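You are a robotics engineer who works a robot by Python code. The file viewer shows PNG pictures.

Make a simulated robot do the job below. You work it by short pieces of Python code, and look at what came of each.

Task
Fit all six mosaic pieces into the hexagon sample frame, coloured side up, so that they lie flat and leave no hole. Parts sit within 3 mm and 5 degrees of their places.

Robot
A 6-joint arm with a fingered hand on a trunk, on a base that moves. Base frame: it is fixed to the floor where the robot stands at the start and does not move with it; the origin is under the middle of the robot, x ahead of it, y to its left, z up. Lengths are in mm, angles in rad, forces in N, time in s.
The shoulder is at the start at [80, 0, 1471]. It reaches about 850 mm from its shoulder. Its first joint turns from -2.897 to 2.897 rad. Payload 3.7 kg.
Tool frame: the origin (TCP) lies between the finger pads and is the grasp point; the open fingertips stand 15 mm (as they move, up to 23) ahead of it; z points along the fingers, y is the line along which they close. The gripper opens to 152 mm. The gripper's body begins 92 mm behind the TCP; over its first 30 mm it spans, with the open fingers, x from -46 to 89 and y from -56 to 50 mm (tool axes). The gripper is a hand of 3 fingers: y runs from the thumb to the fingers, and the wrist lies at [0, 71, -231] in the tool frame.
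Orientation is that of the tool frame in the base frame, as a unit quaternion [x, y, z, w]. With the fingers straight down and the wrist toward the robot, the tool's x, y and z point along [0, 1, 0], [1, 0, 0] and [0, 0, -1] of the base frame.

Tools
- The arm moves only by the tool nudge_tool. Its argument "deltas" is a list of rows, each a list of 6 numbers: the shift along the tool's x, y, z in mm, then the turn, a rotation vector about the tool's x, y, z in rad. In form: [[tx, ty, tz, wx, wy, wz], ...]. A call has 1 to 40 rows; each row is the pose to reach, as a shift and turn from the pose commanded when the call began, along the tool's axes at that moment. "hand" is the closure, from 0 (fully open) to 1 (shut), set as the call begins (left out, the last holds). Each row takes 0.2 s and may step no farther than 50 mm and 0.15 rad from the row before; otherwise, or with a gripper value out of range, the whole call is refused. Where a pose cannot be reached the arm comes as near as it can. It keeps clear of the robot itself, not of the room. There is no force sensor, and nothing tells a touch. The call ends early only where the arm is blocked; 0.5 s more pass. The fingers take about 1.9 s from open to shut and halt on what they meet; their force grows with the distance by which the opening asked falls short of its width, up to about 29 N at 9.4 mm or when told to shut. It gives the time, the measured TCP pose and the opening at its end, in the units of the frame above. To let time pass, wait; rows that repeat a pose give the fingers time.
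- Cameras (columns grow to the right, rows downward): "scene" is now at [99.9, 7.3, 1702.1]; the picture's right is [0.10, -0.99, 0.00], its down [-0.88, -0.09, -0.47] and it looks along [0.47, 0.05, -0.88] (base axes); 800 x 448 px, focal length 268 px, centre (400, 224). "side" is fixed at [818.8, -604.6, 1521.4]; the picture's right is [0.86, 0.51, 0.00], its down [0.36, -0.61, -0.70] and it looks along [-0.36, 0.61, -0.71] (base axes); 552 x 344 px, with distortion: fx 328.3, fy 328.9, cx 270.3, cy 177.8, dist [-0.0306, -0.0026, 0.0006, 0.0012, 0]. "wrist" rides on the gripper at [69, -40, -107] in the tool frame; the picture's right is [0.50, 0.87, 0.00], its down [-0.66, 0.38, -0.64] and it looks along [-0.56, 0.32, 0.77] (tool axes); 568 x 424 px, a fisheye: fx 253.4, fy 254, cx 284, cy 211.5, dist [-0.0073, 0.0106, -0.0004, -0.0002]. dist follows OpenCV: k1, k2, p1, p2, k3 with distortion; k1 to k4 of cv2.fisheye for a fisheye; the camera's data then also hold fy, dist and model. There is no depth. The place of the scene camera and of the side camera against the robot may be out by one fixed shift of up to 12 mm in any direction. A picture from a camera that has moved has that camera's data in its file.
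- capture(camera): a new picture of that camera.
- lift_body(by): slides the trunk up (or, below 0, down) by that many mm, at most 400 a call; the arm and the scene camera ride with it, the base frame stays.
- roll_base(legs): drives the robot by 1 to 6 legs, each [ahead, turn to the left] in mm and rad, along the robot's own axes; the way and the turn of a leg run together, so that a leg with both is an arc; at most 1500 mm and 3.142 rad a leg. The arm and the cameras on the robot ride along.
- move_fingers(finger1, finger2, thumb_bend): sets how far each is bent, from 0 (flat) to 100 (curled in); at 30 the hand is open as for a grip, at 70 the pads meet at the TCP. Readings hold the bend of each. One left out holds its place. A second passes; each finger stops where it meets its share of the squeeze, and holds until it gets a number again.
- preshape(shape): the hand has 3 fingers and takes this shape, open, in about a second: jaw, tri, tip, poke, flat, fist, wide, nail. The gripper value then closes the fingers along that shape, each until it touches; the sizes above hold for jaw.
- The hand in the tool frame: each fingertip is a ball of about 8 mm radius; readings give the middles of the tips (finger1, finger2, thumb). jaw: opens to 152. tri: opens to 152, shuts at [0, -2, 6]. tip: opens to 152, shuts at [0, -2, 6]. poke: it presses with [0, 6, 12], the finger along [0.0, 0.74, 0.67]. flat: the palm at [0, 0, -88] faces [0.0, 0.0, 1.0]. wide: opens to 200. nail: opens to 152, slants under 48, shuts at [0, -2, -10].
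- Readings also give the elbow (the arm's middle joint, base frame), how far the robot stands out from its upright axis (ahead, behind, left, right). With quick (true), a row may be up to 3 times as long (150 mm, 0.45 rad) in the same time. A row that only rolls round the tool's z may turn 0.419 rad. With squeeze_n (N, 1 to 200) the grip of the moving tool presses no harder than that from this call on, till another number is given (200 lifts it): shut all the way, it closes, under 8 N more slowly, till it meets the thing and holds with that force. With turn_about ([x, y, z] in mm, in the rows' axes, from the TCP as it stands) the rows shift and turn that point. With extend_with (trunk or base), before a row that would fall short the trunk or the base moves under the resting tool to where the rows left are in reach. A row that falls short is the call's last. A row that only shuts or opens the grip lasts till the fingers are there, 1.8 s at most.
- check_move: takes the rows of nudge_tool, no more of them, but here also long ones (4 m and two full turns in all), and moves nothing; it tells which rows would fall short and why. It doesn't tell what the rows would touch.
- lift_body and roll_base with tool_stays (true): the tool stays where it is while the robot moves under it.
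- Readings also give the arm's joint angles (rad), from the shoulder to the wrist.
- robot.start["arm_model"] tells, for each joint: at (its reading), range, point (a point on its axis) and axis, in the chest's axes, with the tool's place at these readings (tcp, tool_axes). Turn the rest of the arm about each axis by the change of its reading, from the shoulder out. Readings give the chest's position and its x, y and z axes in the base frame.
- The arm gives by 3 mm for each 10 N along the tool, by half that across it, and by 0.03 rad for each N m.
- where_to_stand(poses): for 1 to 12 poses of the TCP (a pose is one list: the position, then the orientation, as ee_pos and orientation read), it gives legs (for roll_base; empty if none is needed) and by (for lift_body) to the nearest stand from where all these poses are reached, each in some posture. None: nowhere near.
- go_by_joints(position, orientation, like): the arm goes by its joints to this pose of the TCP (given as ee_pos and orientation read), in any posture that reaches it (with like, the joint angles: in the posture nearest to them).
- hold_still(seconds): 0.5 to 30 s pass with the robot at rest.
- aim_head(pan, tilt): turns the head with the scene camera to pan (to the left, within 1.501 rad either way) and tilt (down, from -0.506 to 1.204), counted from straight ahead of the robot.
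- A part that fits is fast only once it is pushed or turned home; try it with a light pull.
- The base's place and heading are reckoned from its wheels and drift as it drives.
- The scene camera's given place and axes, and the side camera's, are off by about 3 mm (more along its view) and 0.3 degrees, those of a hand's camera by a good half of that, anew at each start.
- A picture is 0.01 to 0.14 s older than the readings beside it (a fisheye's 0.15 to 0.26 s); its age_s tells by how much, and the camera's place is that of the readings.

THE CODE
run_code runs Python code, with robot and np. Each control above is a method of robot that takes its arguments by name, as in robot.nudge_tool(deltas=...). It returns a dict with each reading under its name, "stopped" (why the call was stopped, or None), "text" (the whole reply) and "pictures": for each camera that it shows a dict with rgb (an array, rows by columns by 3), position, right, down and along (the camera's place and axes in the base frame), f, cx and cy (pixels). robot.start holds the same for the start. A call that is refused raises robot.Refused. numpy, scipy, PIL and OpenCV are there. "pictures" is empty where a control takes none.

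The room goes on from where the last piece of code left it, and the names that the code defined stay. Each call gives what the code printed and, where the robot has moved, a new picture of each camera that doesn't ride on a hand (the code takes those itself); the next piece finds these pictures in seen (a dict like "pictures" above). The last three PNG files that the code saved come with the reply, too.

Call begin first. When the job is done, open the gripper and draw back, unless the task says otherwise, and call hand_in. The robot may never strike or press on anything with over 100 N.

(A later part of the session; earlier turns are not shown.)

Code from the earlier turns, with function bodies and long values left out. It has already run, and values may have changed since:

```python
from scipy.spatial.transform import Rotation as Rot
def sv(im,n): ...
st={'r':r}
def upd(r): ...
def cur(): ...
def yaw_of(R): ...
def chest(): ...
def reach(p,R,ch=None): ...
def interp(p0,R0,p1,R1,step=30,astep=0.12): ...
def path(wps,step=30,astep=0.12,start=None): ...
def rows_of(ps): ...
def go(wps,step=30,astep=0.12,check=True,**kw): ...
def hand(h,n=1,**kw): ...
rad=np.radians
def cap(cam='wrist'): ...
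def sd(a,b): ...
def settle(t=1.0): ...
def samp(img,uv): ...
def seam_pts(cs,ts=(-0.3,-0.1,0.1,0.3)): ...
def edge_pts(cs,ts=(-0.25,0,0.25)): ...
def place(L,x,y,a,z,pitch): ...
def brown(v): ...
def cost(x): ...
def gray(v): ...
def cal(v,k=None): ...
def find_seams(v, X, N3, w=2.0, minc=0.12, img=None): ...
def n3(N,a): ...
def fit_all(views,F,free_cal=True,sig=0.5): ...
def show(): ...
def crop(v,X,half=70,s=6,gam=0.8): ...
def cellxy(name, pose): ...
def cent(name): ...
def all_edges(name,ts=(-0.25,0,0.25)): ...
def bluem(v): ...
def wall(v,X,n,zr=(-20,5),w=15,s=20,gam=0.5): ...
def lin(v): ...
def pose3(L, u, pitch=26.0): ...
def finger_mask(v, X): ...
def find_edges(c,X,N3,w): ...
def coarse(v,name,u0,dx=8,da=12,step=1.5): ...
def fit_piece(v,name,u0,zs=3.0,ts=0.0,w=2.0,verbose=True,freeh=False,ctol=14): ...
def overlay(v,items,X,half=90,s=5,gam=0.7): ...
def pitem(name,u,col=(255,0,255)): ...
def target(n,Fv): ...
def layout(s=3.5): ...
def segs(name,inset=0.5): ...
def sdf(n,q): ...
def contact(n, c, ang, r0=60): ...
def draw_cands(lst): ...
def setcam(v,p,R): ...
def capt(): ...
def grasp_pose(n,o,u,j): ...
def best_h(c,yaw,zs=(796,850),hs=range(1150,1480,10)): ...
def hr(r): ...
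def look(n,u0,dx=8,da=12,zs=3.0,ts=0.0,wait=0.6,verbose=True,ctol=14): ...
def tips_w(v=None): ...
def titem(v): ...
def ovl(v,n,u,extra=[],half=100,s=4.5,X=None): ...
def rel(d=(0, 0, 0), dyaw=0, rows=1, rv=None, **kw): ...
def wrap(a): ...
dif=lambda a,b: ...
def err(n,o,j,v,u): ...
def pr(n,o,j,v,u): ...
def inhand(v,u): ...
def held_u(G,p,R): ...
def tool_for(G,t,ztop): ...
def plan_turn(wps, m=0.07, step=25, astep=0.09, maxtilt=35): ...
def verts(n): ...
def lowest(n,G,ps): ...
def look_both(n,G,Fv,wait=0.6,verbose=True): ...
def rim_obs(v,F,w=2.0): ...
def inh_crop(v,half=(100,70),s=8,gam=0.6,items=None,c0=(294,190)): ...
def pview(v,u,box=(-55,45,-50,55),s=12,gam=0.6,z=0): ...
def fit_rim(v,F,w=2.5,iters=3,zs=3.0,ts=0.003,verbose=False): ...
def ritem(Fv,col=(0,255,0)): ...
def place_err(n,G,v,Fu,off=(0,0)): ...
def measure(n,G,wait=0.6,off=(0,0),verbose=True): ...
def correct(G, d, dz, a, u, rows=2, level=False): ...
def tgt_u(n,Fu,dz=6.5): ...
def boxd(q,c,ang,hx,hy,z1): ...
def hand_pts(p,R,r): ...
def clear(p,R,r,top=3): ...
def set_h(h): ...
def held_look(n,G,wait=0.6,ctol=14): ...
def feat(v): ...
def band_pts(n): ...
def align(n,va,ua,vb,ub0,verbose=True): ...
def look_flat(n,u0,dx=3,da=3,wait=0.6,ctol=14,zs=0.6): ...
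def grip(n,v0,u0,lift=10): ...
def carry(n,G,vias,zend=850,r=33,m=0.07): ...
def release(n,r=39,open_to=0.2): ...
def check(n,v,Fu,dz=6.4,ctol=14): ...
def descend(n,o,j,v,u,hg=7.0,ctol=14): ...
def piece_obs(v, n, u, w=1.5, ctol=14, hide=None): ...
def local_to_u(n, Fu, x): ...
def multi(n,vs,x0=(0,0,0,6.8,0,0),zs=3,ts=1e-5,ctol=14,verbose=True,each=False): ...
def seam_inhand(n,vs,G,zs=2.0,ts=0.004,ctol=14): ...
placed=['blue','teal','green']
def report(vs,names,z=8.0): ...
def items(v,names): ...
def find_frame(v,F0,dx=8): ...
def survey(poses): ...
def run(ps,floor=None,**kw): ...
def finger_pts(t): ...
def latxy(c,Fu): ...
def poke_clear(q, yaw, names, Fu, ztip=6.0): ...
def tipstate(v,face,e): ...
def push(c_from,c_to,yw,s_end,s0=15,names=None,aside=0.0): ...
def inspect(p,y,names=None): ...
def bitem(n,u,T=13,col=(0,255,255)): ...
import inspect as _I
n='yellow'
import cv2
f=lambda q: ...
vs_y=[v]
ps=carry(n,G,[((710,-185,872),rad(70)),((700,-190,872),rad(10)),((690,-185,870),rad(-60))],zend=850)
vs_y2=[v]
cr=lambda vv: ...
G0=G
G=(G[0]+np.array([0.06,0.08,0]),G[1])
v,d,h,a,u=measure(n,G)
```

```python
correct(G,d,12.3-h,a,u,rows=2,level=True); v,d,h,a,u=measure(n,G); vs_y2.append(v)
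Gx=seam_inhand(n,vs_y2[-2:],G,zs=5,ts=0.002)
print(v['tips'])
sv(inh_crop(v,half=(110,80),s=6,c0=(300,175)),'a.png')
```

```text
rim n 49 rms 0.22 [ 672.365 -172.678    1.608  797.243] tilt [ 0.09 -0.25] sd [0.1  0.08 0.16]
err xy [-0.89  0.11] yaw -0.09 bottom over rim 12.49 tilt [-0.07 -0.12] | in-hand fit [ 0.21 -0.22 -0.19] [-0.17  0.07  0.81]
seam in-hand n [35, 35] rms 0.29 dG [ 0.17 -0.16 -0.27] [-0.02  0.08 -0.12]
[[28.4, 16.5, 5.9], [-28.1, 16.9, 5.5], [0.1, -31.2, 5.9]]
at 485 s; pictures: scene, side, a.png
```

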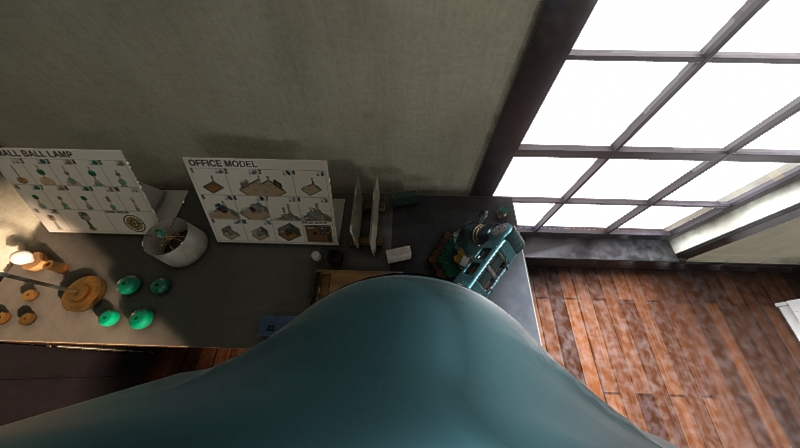

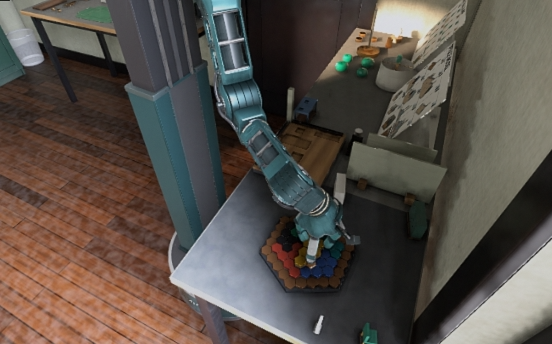

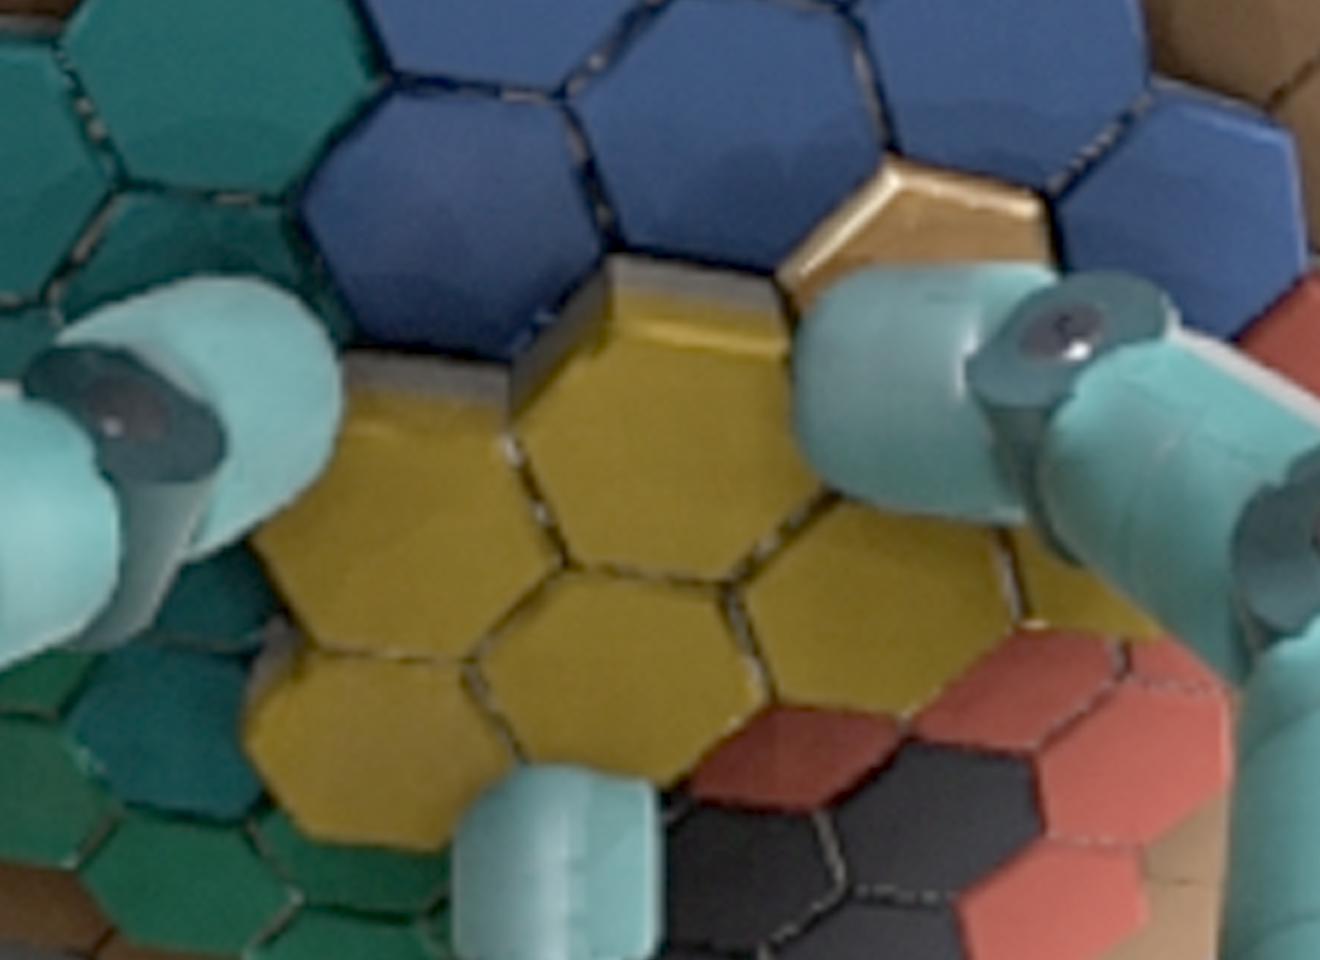

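```python
for k in range(4):
    correct(G,d*0.85,0,a*0.5,u,rows=2); v,d,h,a,u=measure(n,G)
    if np.linalg.norm(d)<0.3: break
sv(inh_crop(v,half=(110,80),s=6,c0=(300,175)),'a.png')
```

```text
rim n 51 rms 0.19 [ 671.014 -173.422    1.609  797.327] tilt [ 0.11 -0.24] sd [0.09 0.06 0.15]
err xy [ 0.26 -0.62] yaw -0.07 bottom over rim 12.04 tilt [-0.02 -0.08] | in-hand fit [-0.29  0.41  0.37] [-1.08 -0.56  0.57]
rim n 53 rms 0.21 [ 671.031 -173.426    1.609  797.297] tilt [ 0.09 -0.28] sd [0.09 0.06 0.16]
err xy [ 0.22 -0.63] yaw -0.06 bottom over rim 12.11 tilt [-0.02 -0.08] | in-hand fit [ 0.34 -0.26 -0.19] [-0.16 -0.05  0.82]
rim n 55 rms 0.2 [ 670.885 -173.154    1.609  797.505] tilt [ 0.07 -0.27] sd [0.09 0.06 0.16]
err xy [0.27 0.32] yaw -0.06 bottom over rim 12.19 tilt [-0.09 -0.09] | in-hand fit [ 0.4  -0.23 -0.26] [-0.4  -0.05  0.54]
rim n 55 rms 0.21 [ 670.945 -173.204    1.609  797.57 ] tilt [ 0.03 -0.29] sd [0.09 0.06 0.15]
err xy [0.28 0.27] yaw -0.04 bottom over rim 12.17 tilt [-0.09 -0.1 ] | in-hand fit [ 0.27 -0.25 -0.11] [-0.32 -0.09  0.89]
at 491 s; pictures: scene, side, a.png
```

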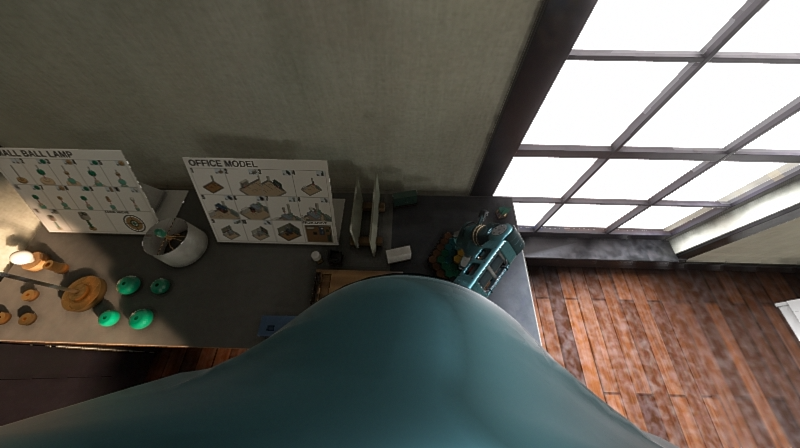

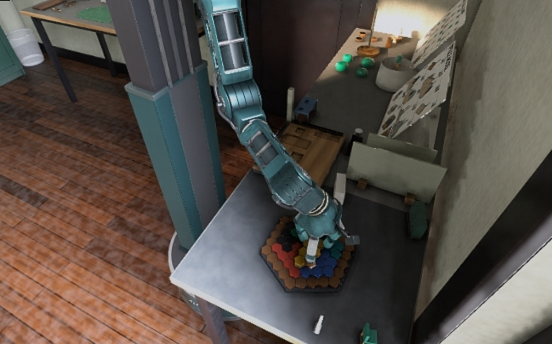

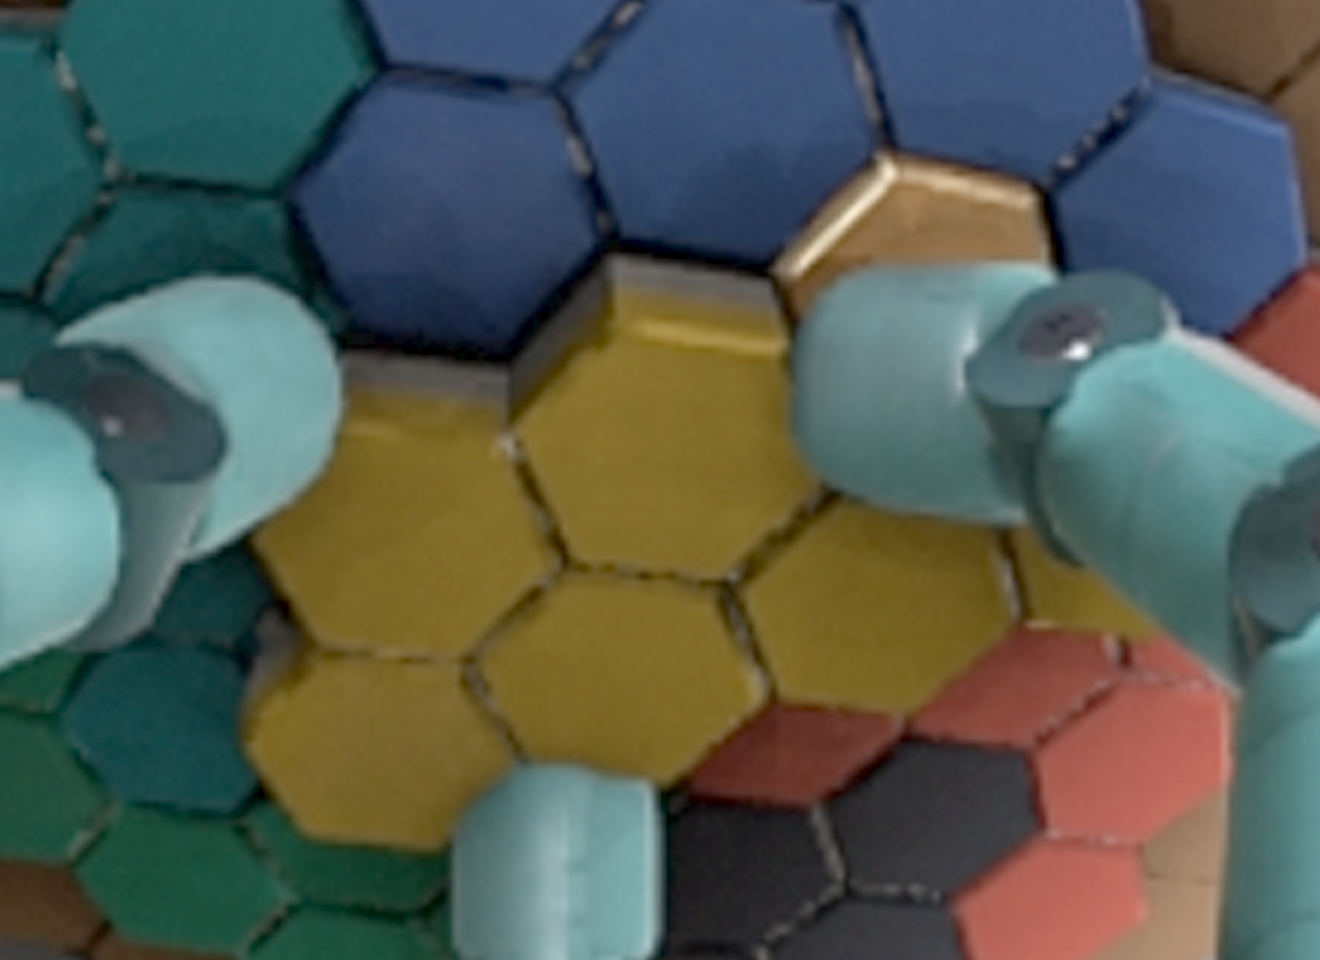

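```python
vprev=v
correct(G,np.zeros(2),9.5-h,0,u,rows=3); v,d,h,a,u=measure(n,G); print(v['tips'])
u_=align(n,vprev,held_u(G,*vprev['tool']),v,held_u(G,*v['tool'])); g=inhand(v,u_); print((g[0]-G[0]).round(2),np.degrees(Rot.from_matrix(G[1].T@g[1]).as_rotvec()).round(2))
sv(inh_crop(v,half=(110,80),s=6,c0=(300,175)),'a.png')
```

```text
rim n 50 rms 0.24 [ 671.213 -172.089    1.607  796.879] tilt [ 0.03 -0.12] sd [0.1  0.07 0.16]
err xy [-0.04  0.39] yaw -0.06 bottom over rim 9.91 tilt [-0.04 -0.06] | in-hand fit [ 0.08 -0.47 -0.08] [0.19 0.19 0.95]
[[28.4, 16.5, 5.9], [-28.1, 16.9, 5.5], [0.1, -31.2, 5.9]]
align rms 1.69 of 4.57 gain 0.96 [-0.06 -0.09 -0.18] [-0.19  0.18 -0.04]
at 493 s; pictures: scene, side, a.png
```

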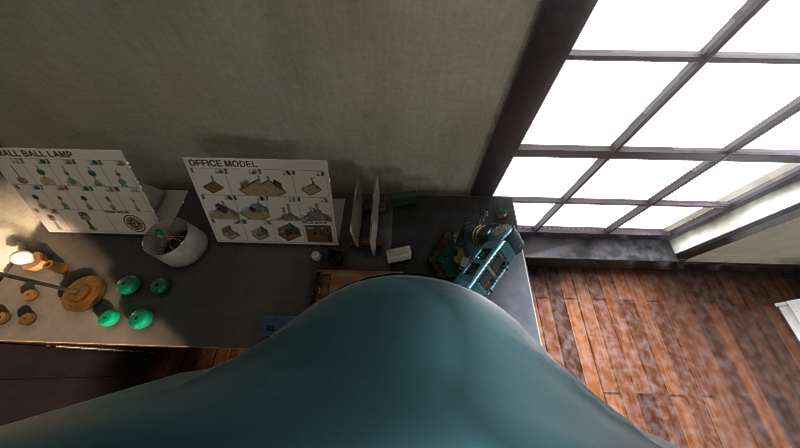

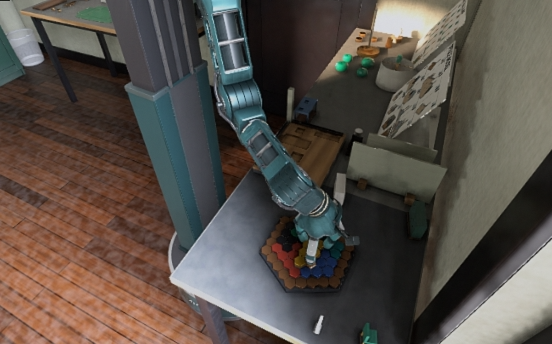

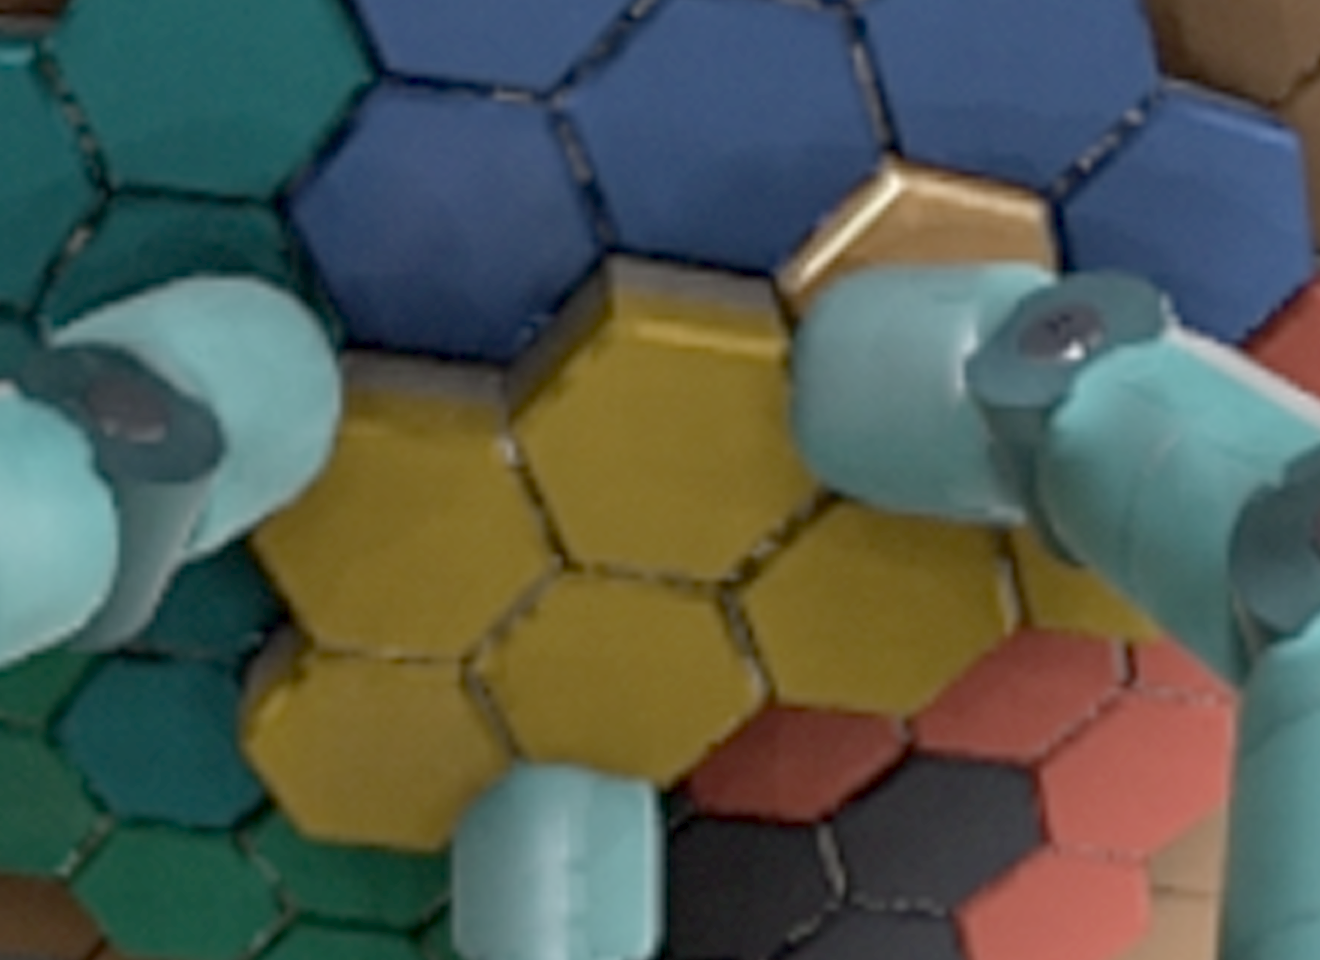

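```python
correct(G,np.array([0,0.2]),-1.2,0,u,rows=2); v,d,h,a,u=measure(n,G); print(v['tips'])
u_=align(n,vprev,held_u(G,*vprev['tool']),v,held_u(G,*v['tool'])); g=inhand(v,u_); print((g[0]-G[0]).round(2),np.degrees(Rot.from_matrix(G[1].T@g[1]).as_rotvec()).round(2))
sv(inh_crop(v,half=(110,80),s=6,c0=(300,175)),'a.png')
```

```text
rim n 47 rms 0.22 [ 671.309 -172.107    1.607  797.062] tilt [ 0.15 -0.13] sd [0.1  0.07 0.16]
err xy [0.04 0.41] yaw -0.12 bottom over rim 9.53 tilt [-0.04 -0.08] | in-hand fit [-0.64  0.21  0.17] [-0.77 -0.19  0.83]
[[28.4, 16.5, 5.9], [-27.9, 15.5, 4.7], [0.1, -31.2, 5.9]]
align rms 1.94 of 4.56 gain 0.91 [-0.   -0.09 -0.32] [-0.17  0.14  0.03]
at 494 s; pictures: scene, side, a.png
```

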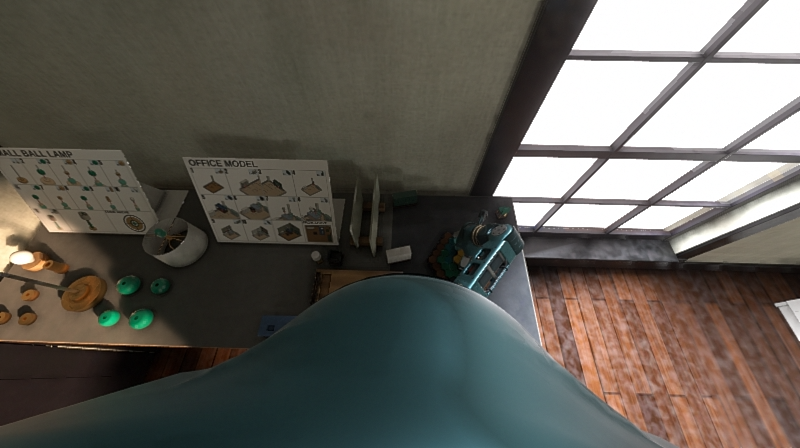

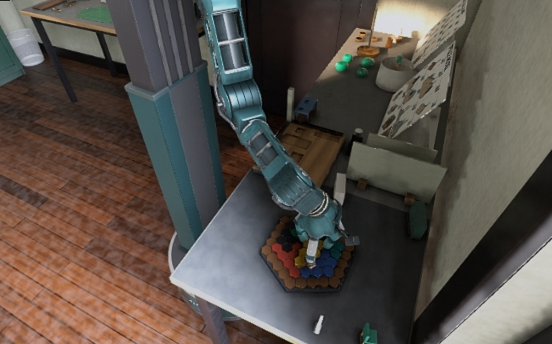

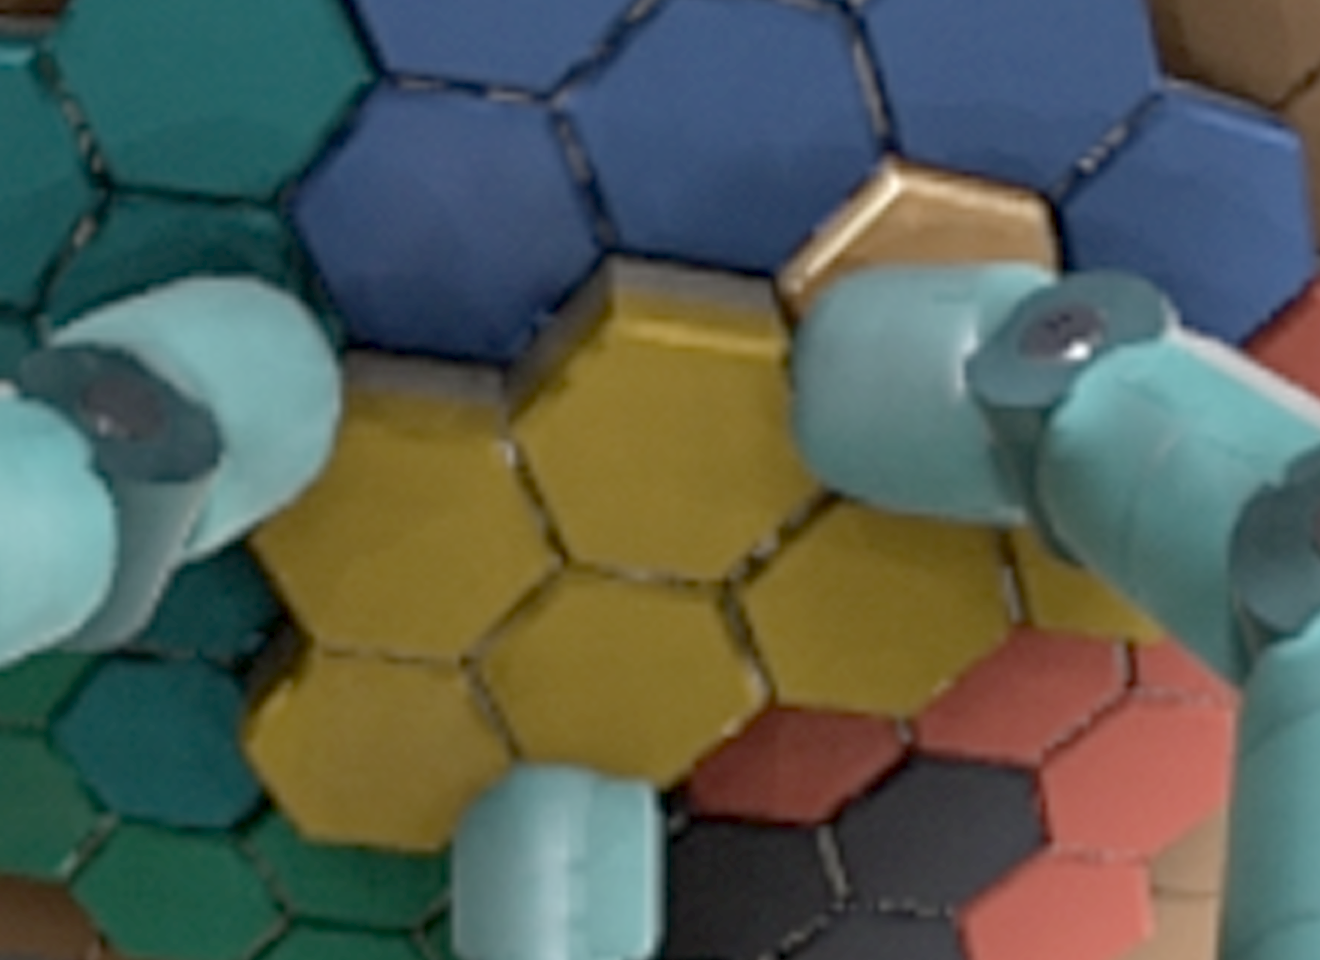

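```python
va,v,Fu=release(n,r=39,open_to=0.0)
report([v],placed+['yellow'])
sv(inh_crop(va,half=(110,80),s=6,c0=(300,175)),'a.png'); sv(inh_crop(v,half=(150,125),s=4,c0=(295,135)),'b.png')
```

```text
rim n 68 rms 0.22 [ 671.407 -173.39     1.608  797.637] tilt [ 0.08 -0.25] sd [0.11 0.06 0.19]
blue n [40] rms 0.30 off [ 0.25 -0.18] yaw 0.46 top over rim 8.00 tilt [-0. -0.]
     free: blue n [40] rms 0.28 off [ 0.54 -0.16] yaw 0.59 top over rim 8.89 tilt [-0.6 -1.8]
teal n [40] rms 0.28 off [0.11 0.26] yaw -0.17 top over rim 8.00 tilt [ 0. -0.]
     free: teal n [40] rms 0.23 off [ 0.65 -0.43] yaw -0.76 top over rim 9.83 tilt [ 1.3 -2.5]
green n [35] rms 0.32 off [-0.39 -0.  ] yaw -0.26 top over rim 8.00 tilt [-0.  0.]
     free: green n [35] rms 0.28 off [ 1.65 -1.19] yaw -0.26 top over rim 10.79 tilt [ 0.2 -0.5]
black n [33] rms 0.35 off [-0.38  0.24] yaw 0.19 top over rim 8.00 tilt [ 0. -0.]
     free: black n [33] rms 0.34 off [-0.17  0.22] yaw 0.19 top over rim 8.26 tilt [ 0.3 -0.3]
red n [28] rms 0.18 off [-0.35  0.11] yaw 0.80 top over rim 8.00 tilt [0. 0.]
     free: red n [28] rms 0.17 off [-0.19  0.15] yaw 0.63 top over rim 8.20 tilt [0.4 0.1]
yellow n [40] rms 0.19 off [0.44 0.3 ] yaw -0.03 top over rim 8.00 tilt [-0. -0.]
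     free: yellow n [40] rms 0.17 off [0.16 0.37] yaw 0.17 top over rim 7.51 tilt [-0.5 -0.2]
at 500 s; pictures: scene, side, a.png, b.png
```

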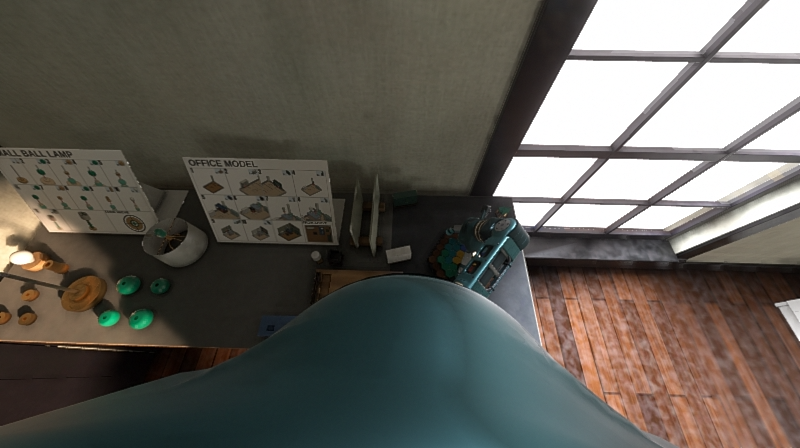

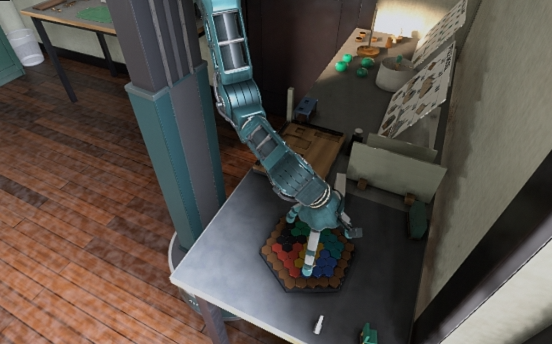

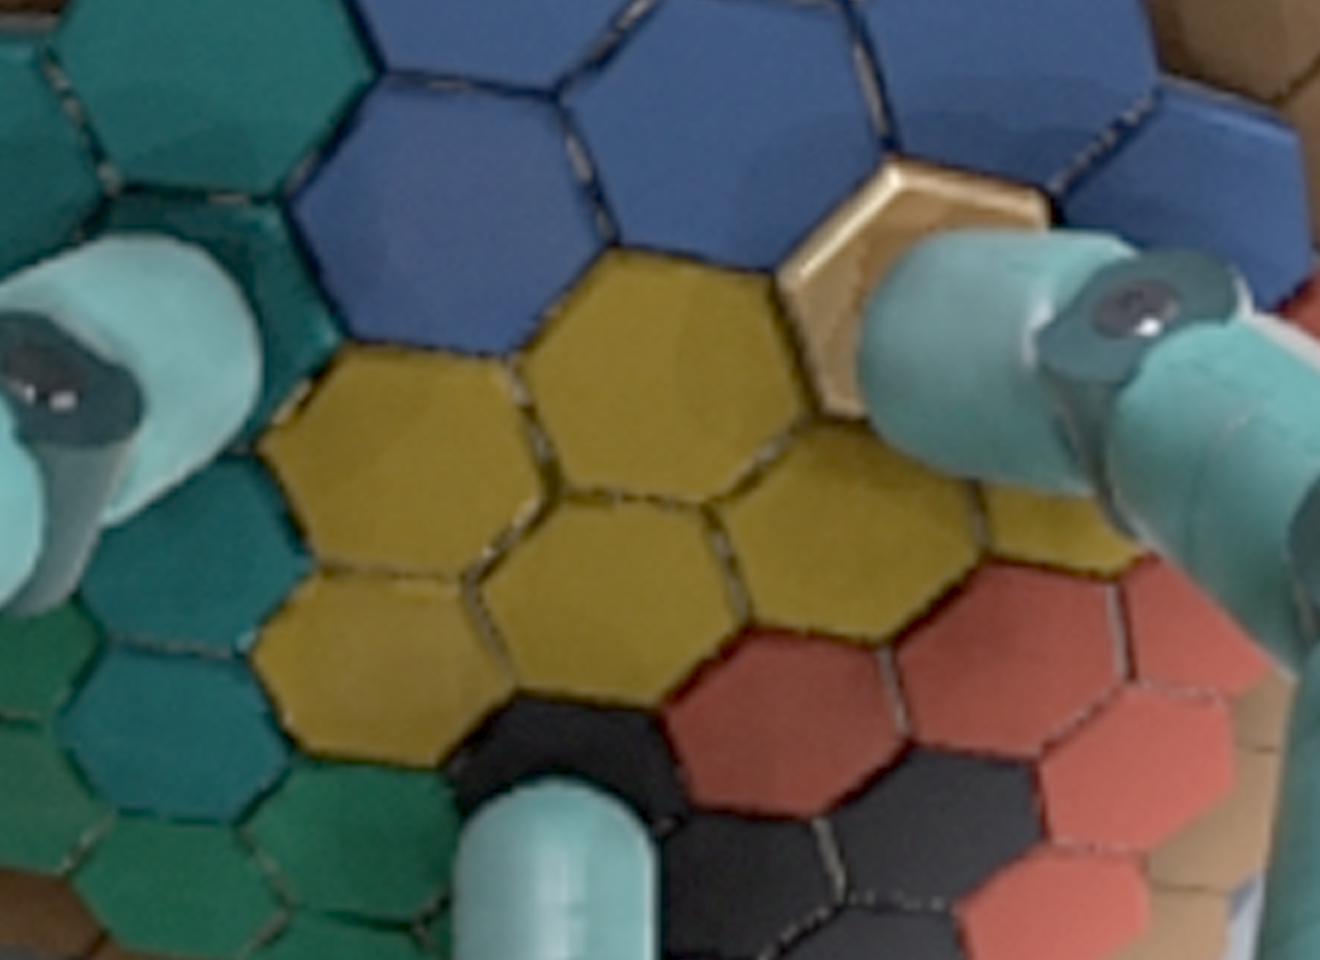

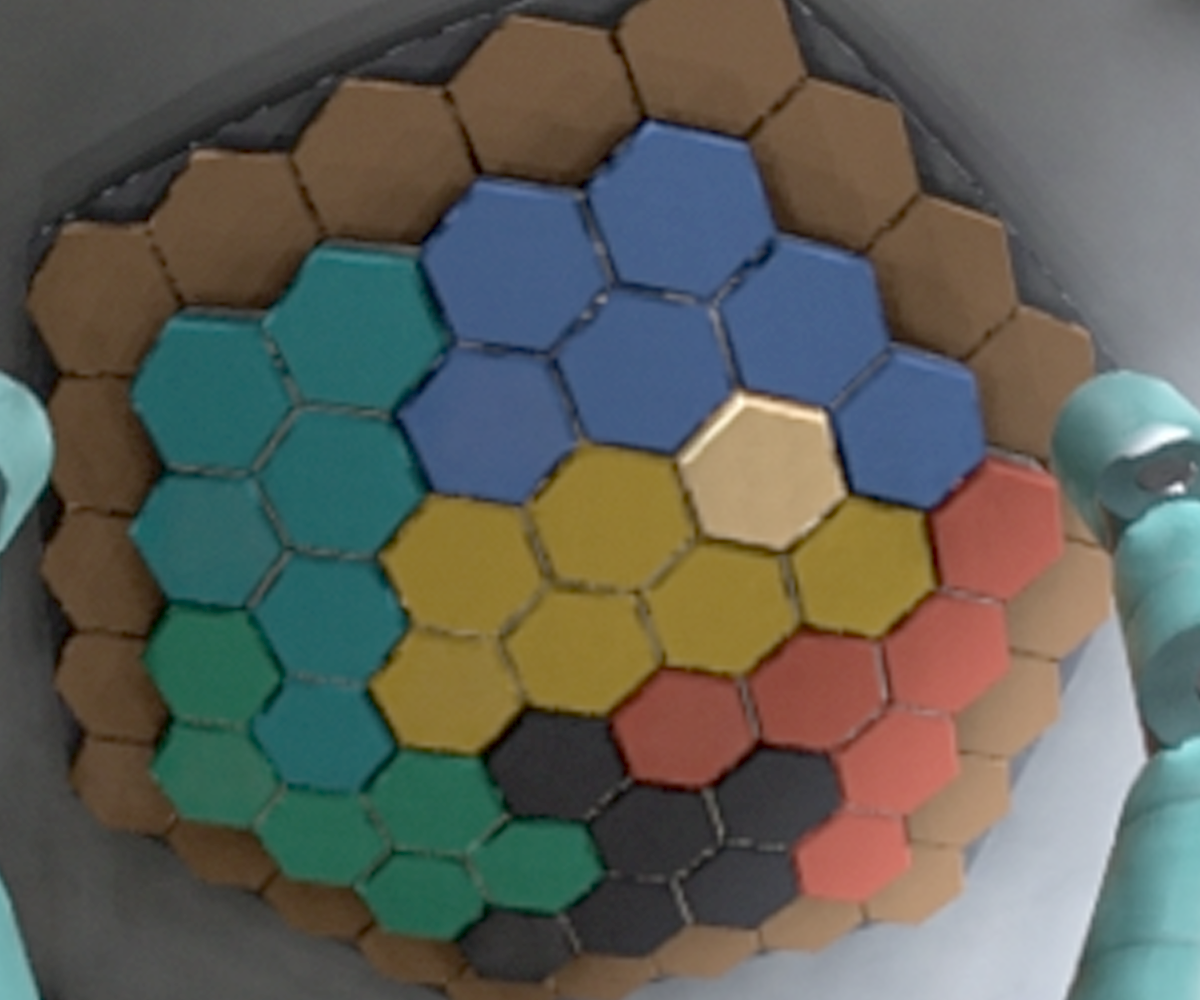

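```python
placed.append('yellow')
vfin=[v]
vs=survey([((720,-150,865),-138),((700,-215,865),-168),((670,-150,865),-115)])
vfin+=list(vs)
for m in placed: multi(m,vfin,x0=(0,0,0,8,0,0),zs=3)
sv(np.hstack([x['rgb'] for x in vs]),'a.png')
```

```text
rows 2 tilt max 0.0 ends 0.0 0.0 margin 0.53 max dq 0.04 min elbow 1.37
rim n 56 rms 0.27 [ 670.232 -172.874    1.606  797.298] tilt [ 0.12 -0.21] sd [0.18 0.07 0.28]
rows 6 tilt max 0.0 ends 0.0 0.0 margin 0.59 max dq 0.06 min elbow 1.39
rim n 58 rms 0.23 [ 672.148 -172.595    1.605  797.781] tilt [ 0.18 -0.2 ] sd [0.13 0.15 0.25]
rows 11 tilt max 0.0 ends 0.0 0.0 margin 0.23 max dq 0.07 min elbow 1.44
rim n 73 rms 0.21 [ 670.409 -173.621    1.608  797.472] tilt [ 0.17 -0.03] sd [0.09 0.05 0.18]
blue n [40, 40, 39, 40] rms 0.34 off [ 0.24 -0.14] yaw 0.34 top over rim 8.21 tilt [-0. -0.]
teal n [40, 40, 38, 40] rms 0.32 off [-0.02  0.35] yaw -0.26 top over rim 7.69 tilt [0. 0.]
green n [35, 29, 28, 35] rms 0.31 off [-0.19 -0.05] yaw -0.17 top over rim 8.26 tilt [-0.  0.]
black n [32, 23, 29, 33] rms 0.40 off [-0.27  0.1 ] yaw 0.02 top over rim 7.59 tilt [ 0. -0.]
red n [27, 25, 29, 26] rms 0.20 off [-0.09  0.1 ] yaw 0.20 top over rim 8.20 tilt [0. 0.]
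yellow n [40, 40, 38, 40] rms 0.30 off [0.43 0.17] yaw -0.17 top over rim 8.07 tilt [-0.  0.]
at 507 s; pictures: scene, side, a.png
```

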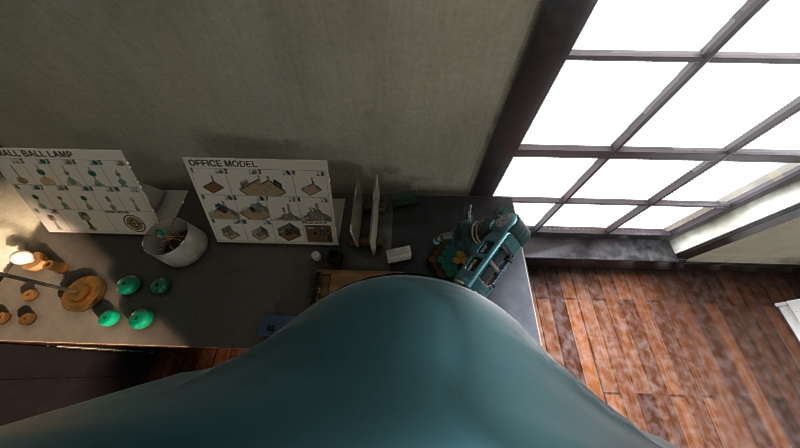

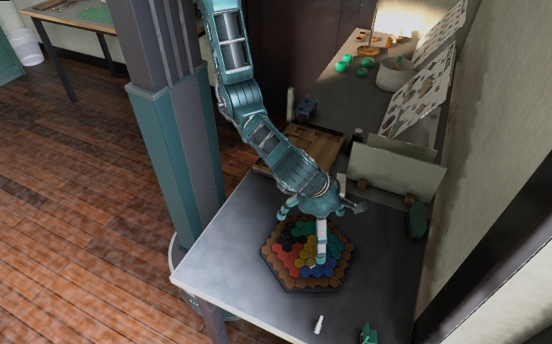

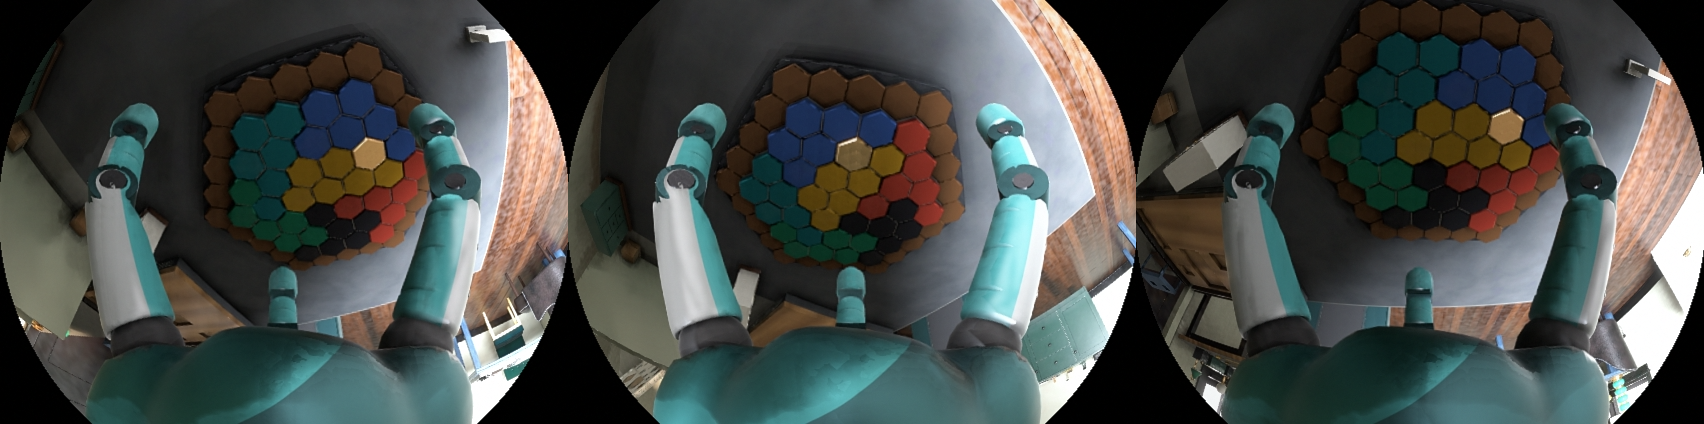

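```python
for m in placed: multi(m,vfin,x0=(0,0,0,8,0,0),zs=3,ts=0.05)
p0,R0=cur()
run(plan_turn([(p0,yaw_of(R0)),((690,-190,930),rad(-140)),((680,-260,1010),rad(-150))]))
settle(2.0); vlast=capt(); print(cur()[0], st['r'].get('opening'))
s=robot.capture(camera='side')['pictures']['side']['rgb']
s0=robot.start['pictures']['side']['rgb']
sv(cv2.resize(np.hstack([s0[100:,150:470],s[100:,150:470]]),None,fx=2.5,fy=2.5,interpolation=cv2.INTER_CUBIC),'a.png')
sv(cv2.resize(vlast['rgb'],None,fx=2,fy=2,interpolation=cv2.INTER_CUBIC),'b.png')
```

```text
blue n [40, 40, 39, 40] rms 0.33 off [ 0.27 -0.13] yaw 0.50 top over rim 8.24 tilt [-0.9 -0.8]
teal n [40, 40, 38, 40] rms 0.29 off [-0.04  0.42] yaw -0.52 top over rim 7.64 tilt [ 2.2 -0.7]
green n [35, 31, 28, 35] rms 0.29 off [-0.23  0.06] yaw 0.30 top over rim 8.15 tilt [-1.4 -0.2]
black n [33, 23, 29, 33] rms 0.43 off [-0.28  0.1 ] yaw 0.04 top over rim 7.74 tilt [0.6 0.1]
red n [27, 25, 29, 26] rms 0.20 off [-0.09  0.1 ] yaw 0.20 top over rim 8.20 tilt [0. 0.]
yellow n [40, 40, 37, 40] rms 0.30 off [0.36 0.19] yaw -0.01 top over rim 8.05 tilt [-0.6  1.1]
rows 10 tilt max 0.0 ends 0.0 0.0 margin 0.15 max dq 0.09 min elbow 1.48
[ 679.5 -260.  1009.4] None
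at 512 s; pictures: scene, side, a.png, b.png
```

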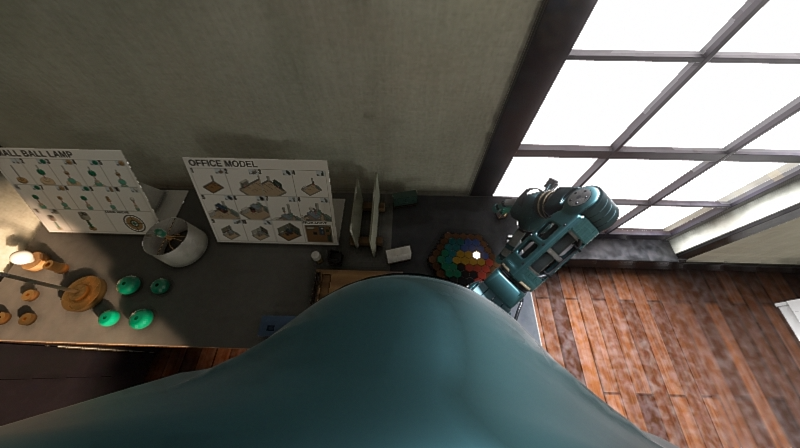

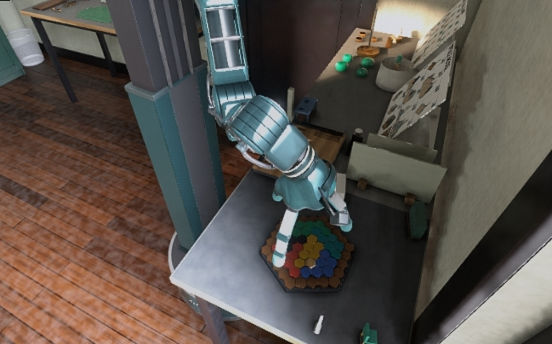

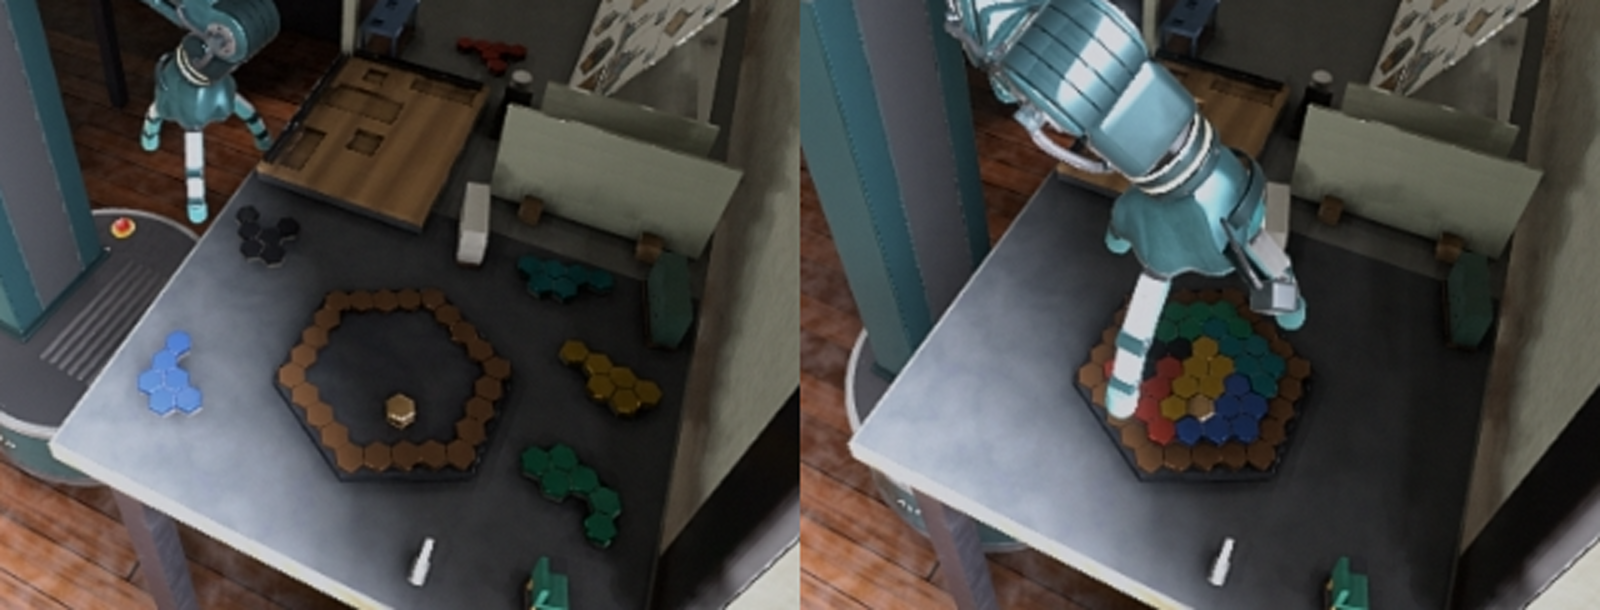

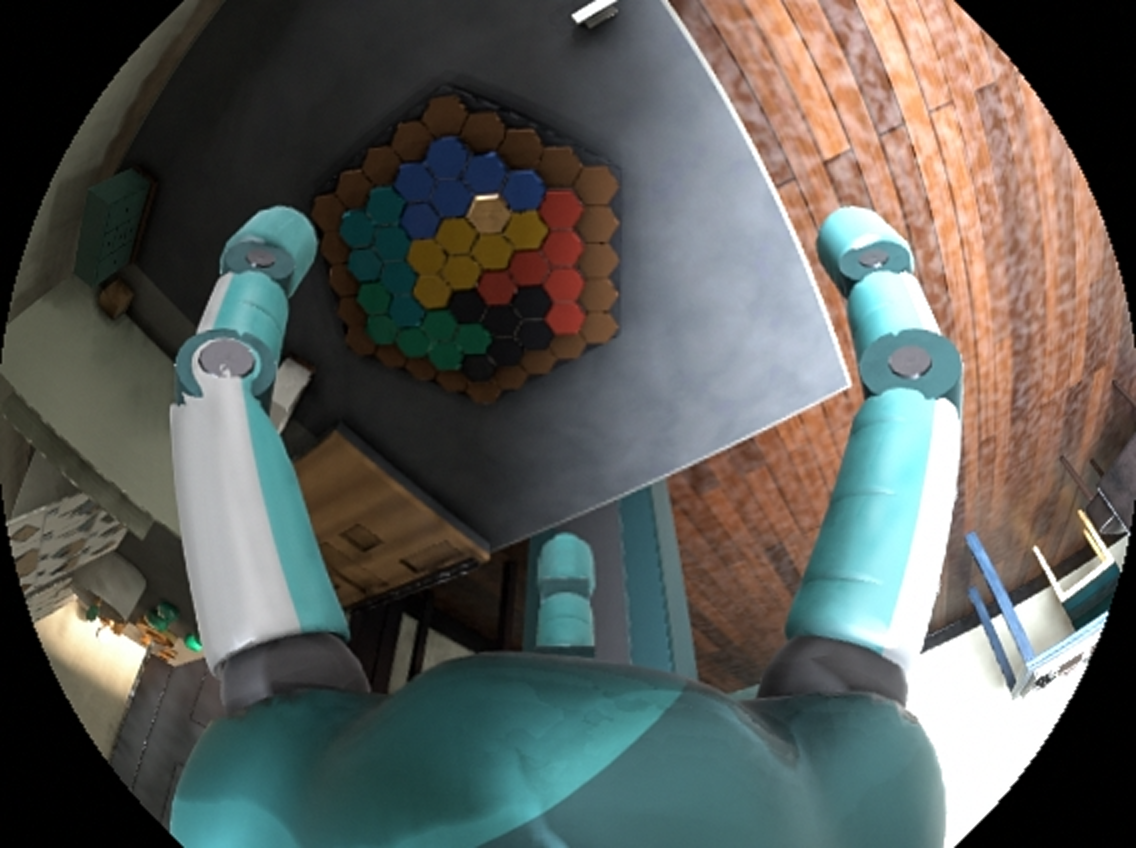

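Request:
hand_in()

```text
Handed in.
```

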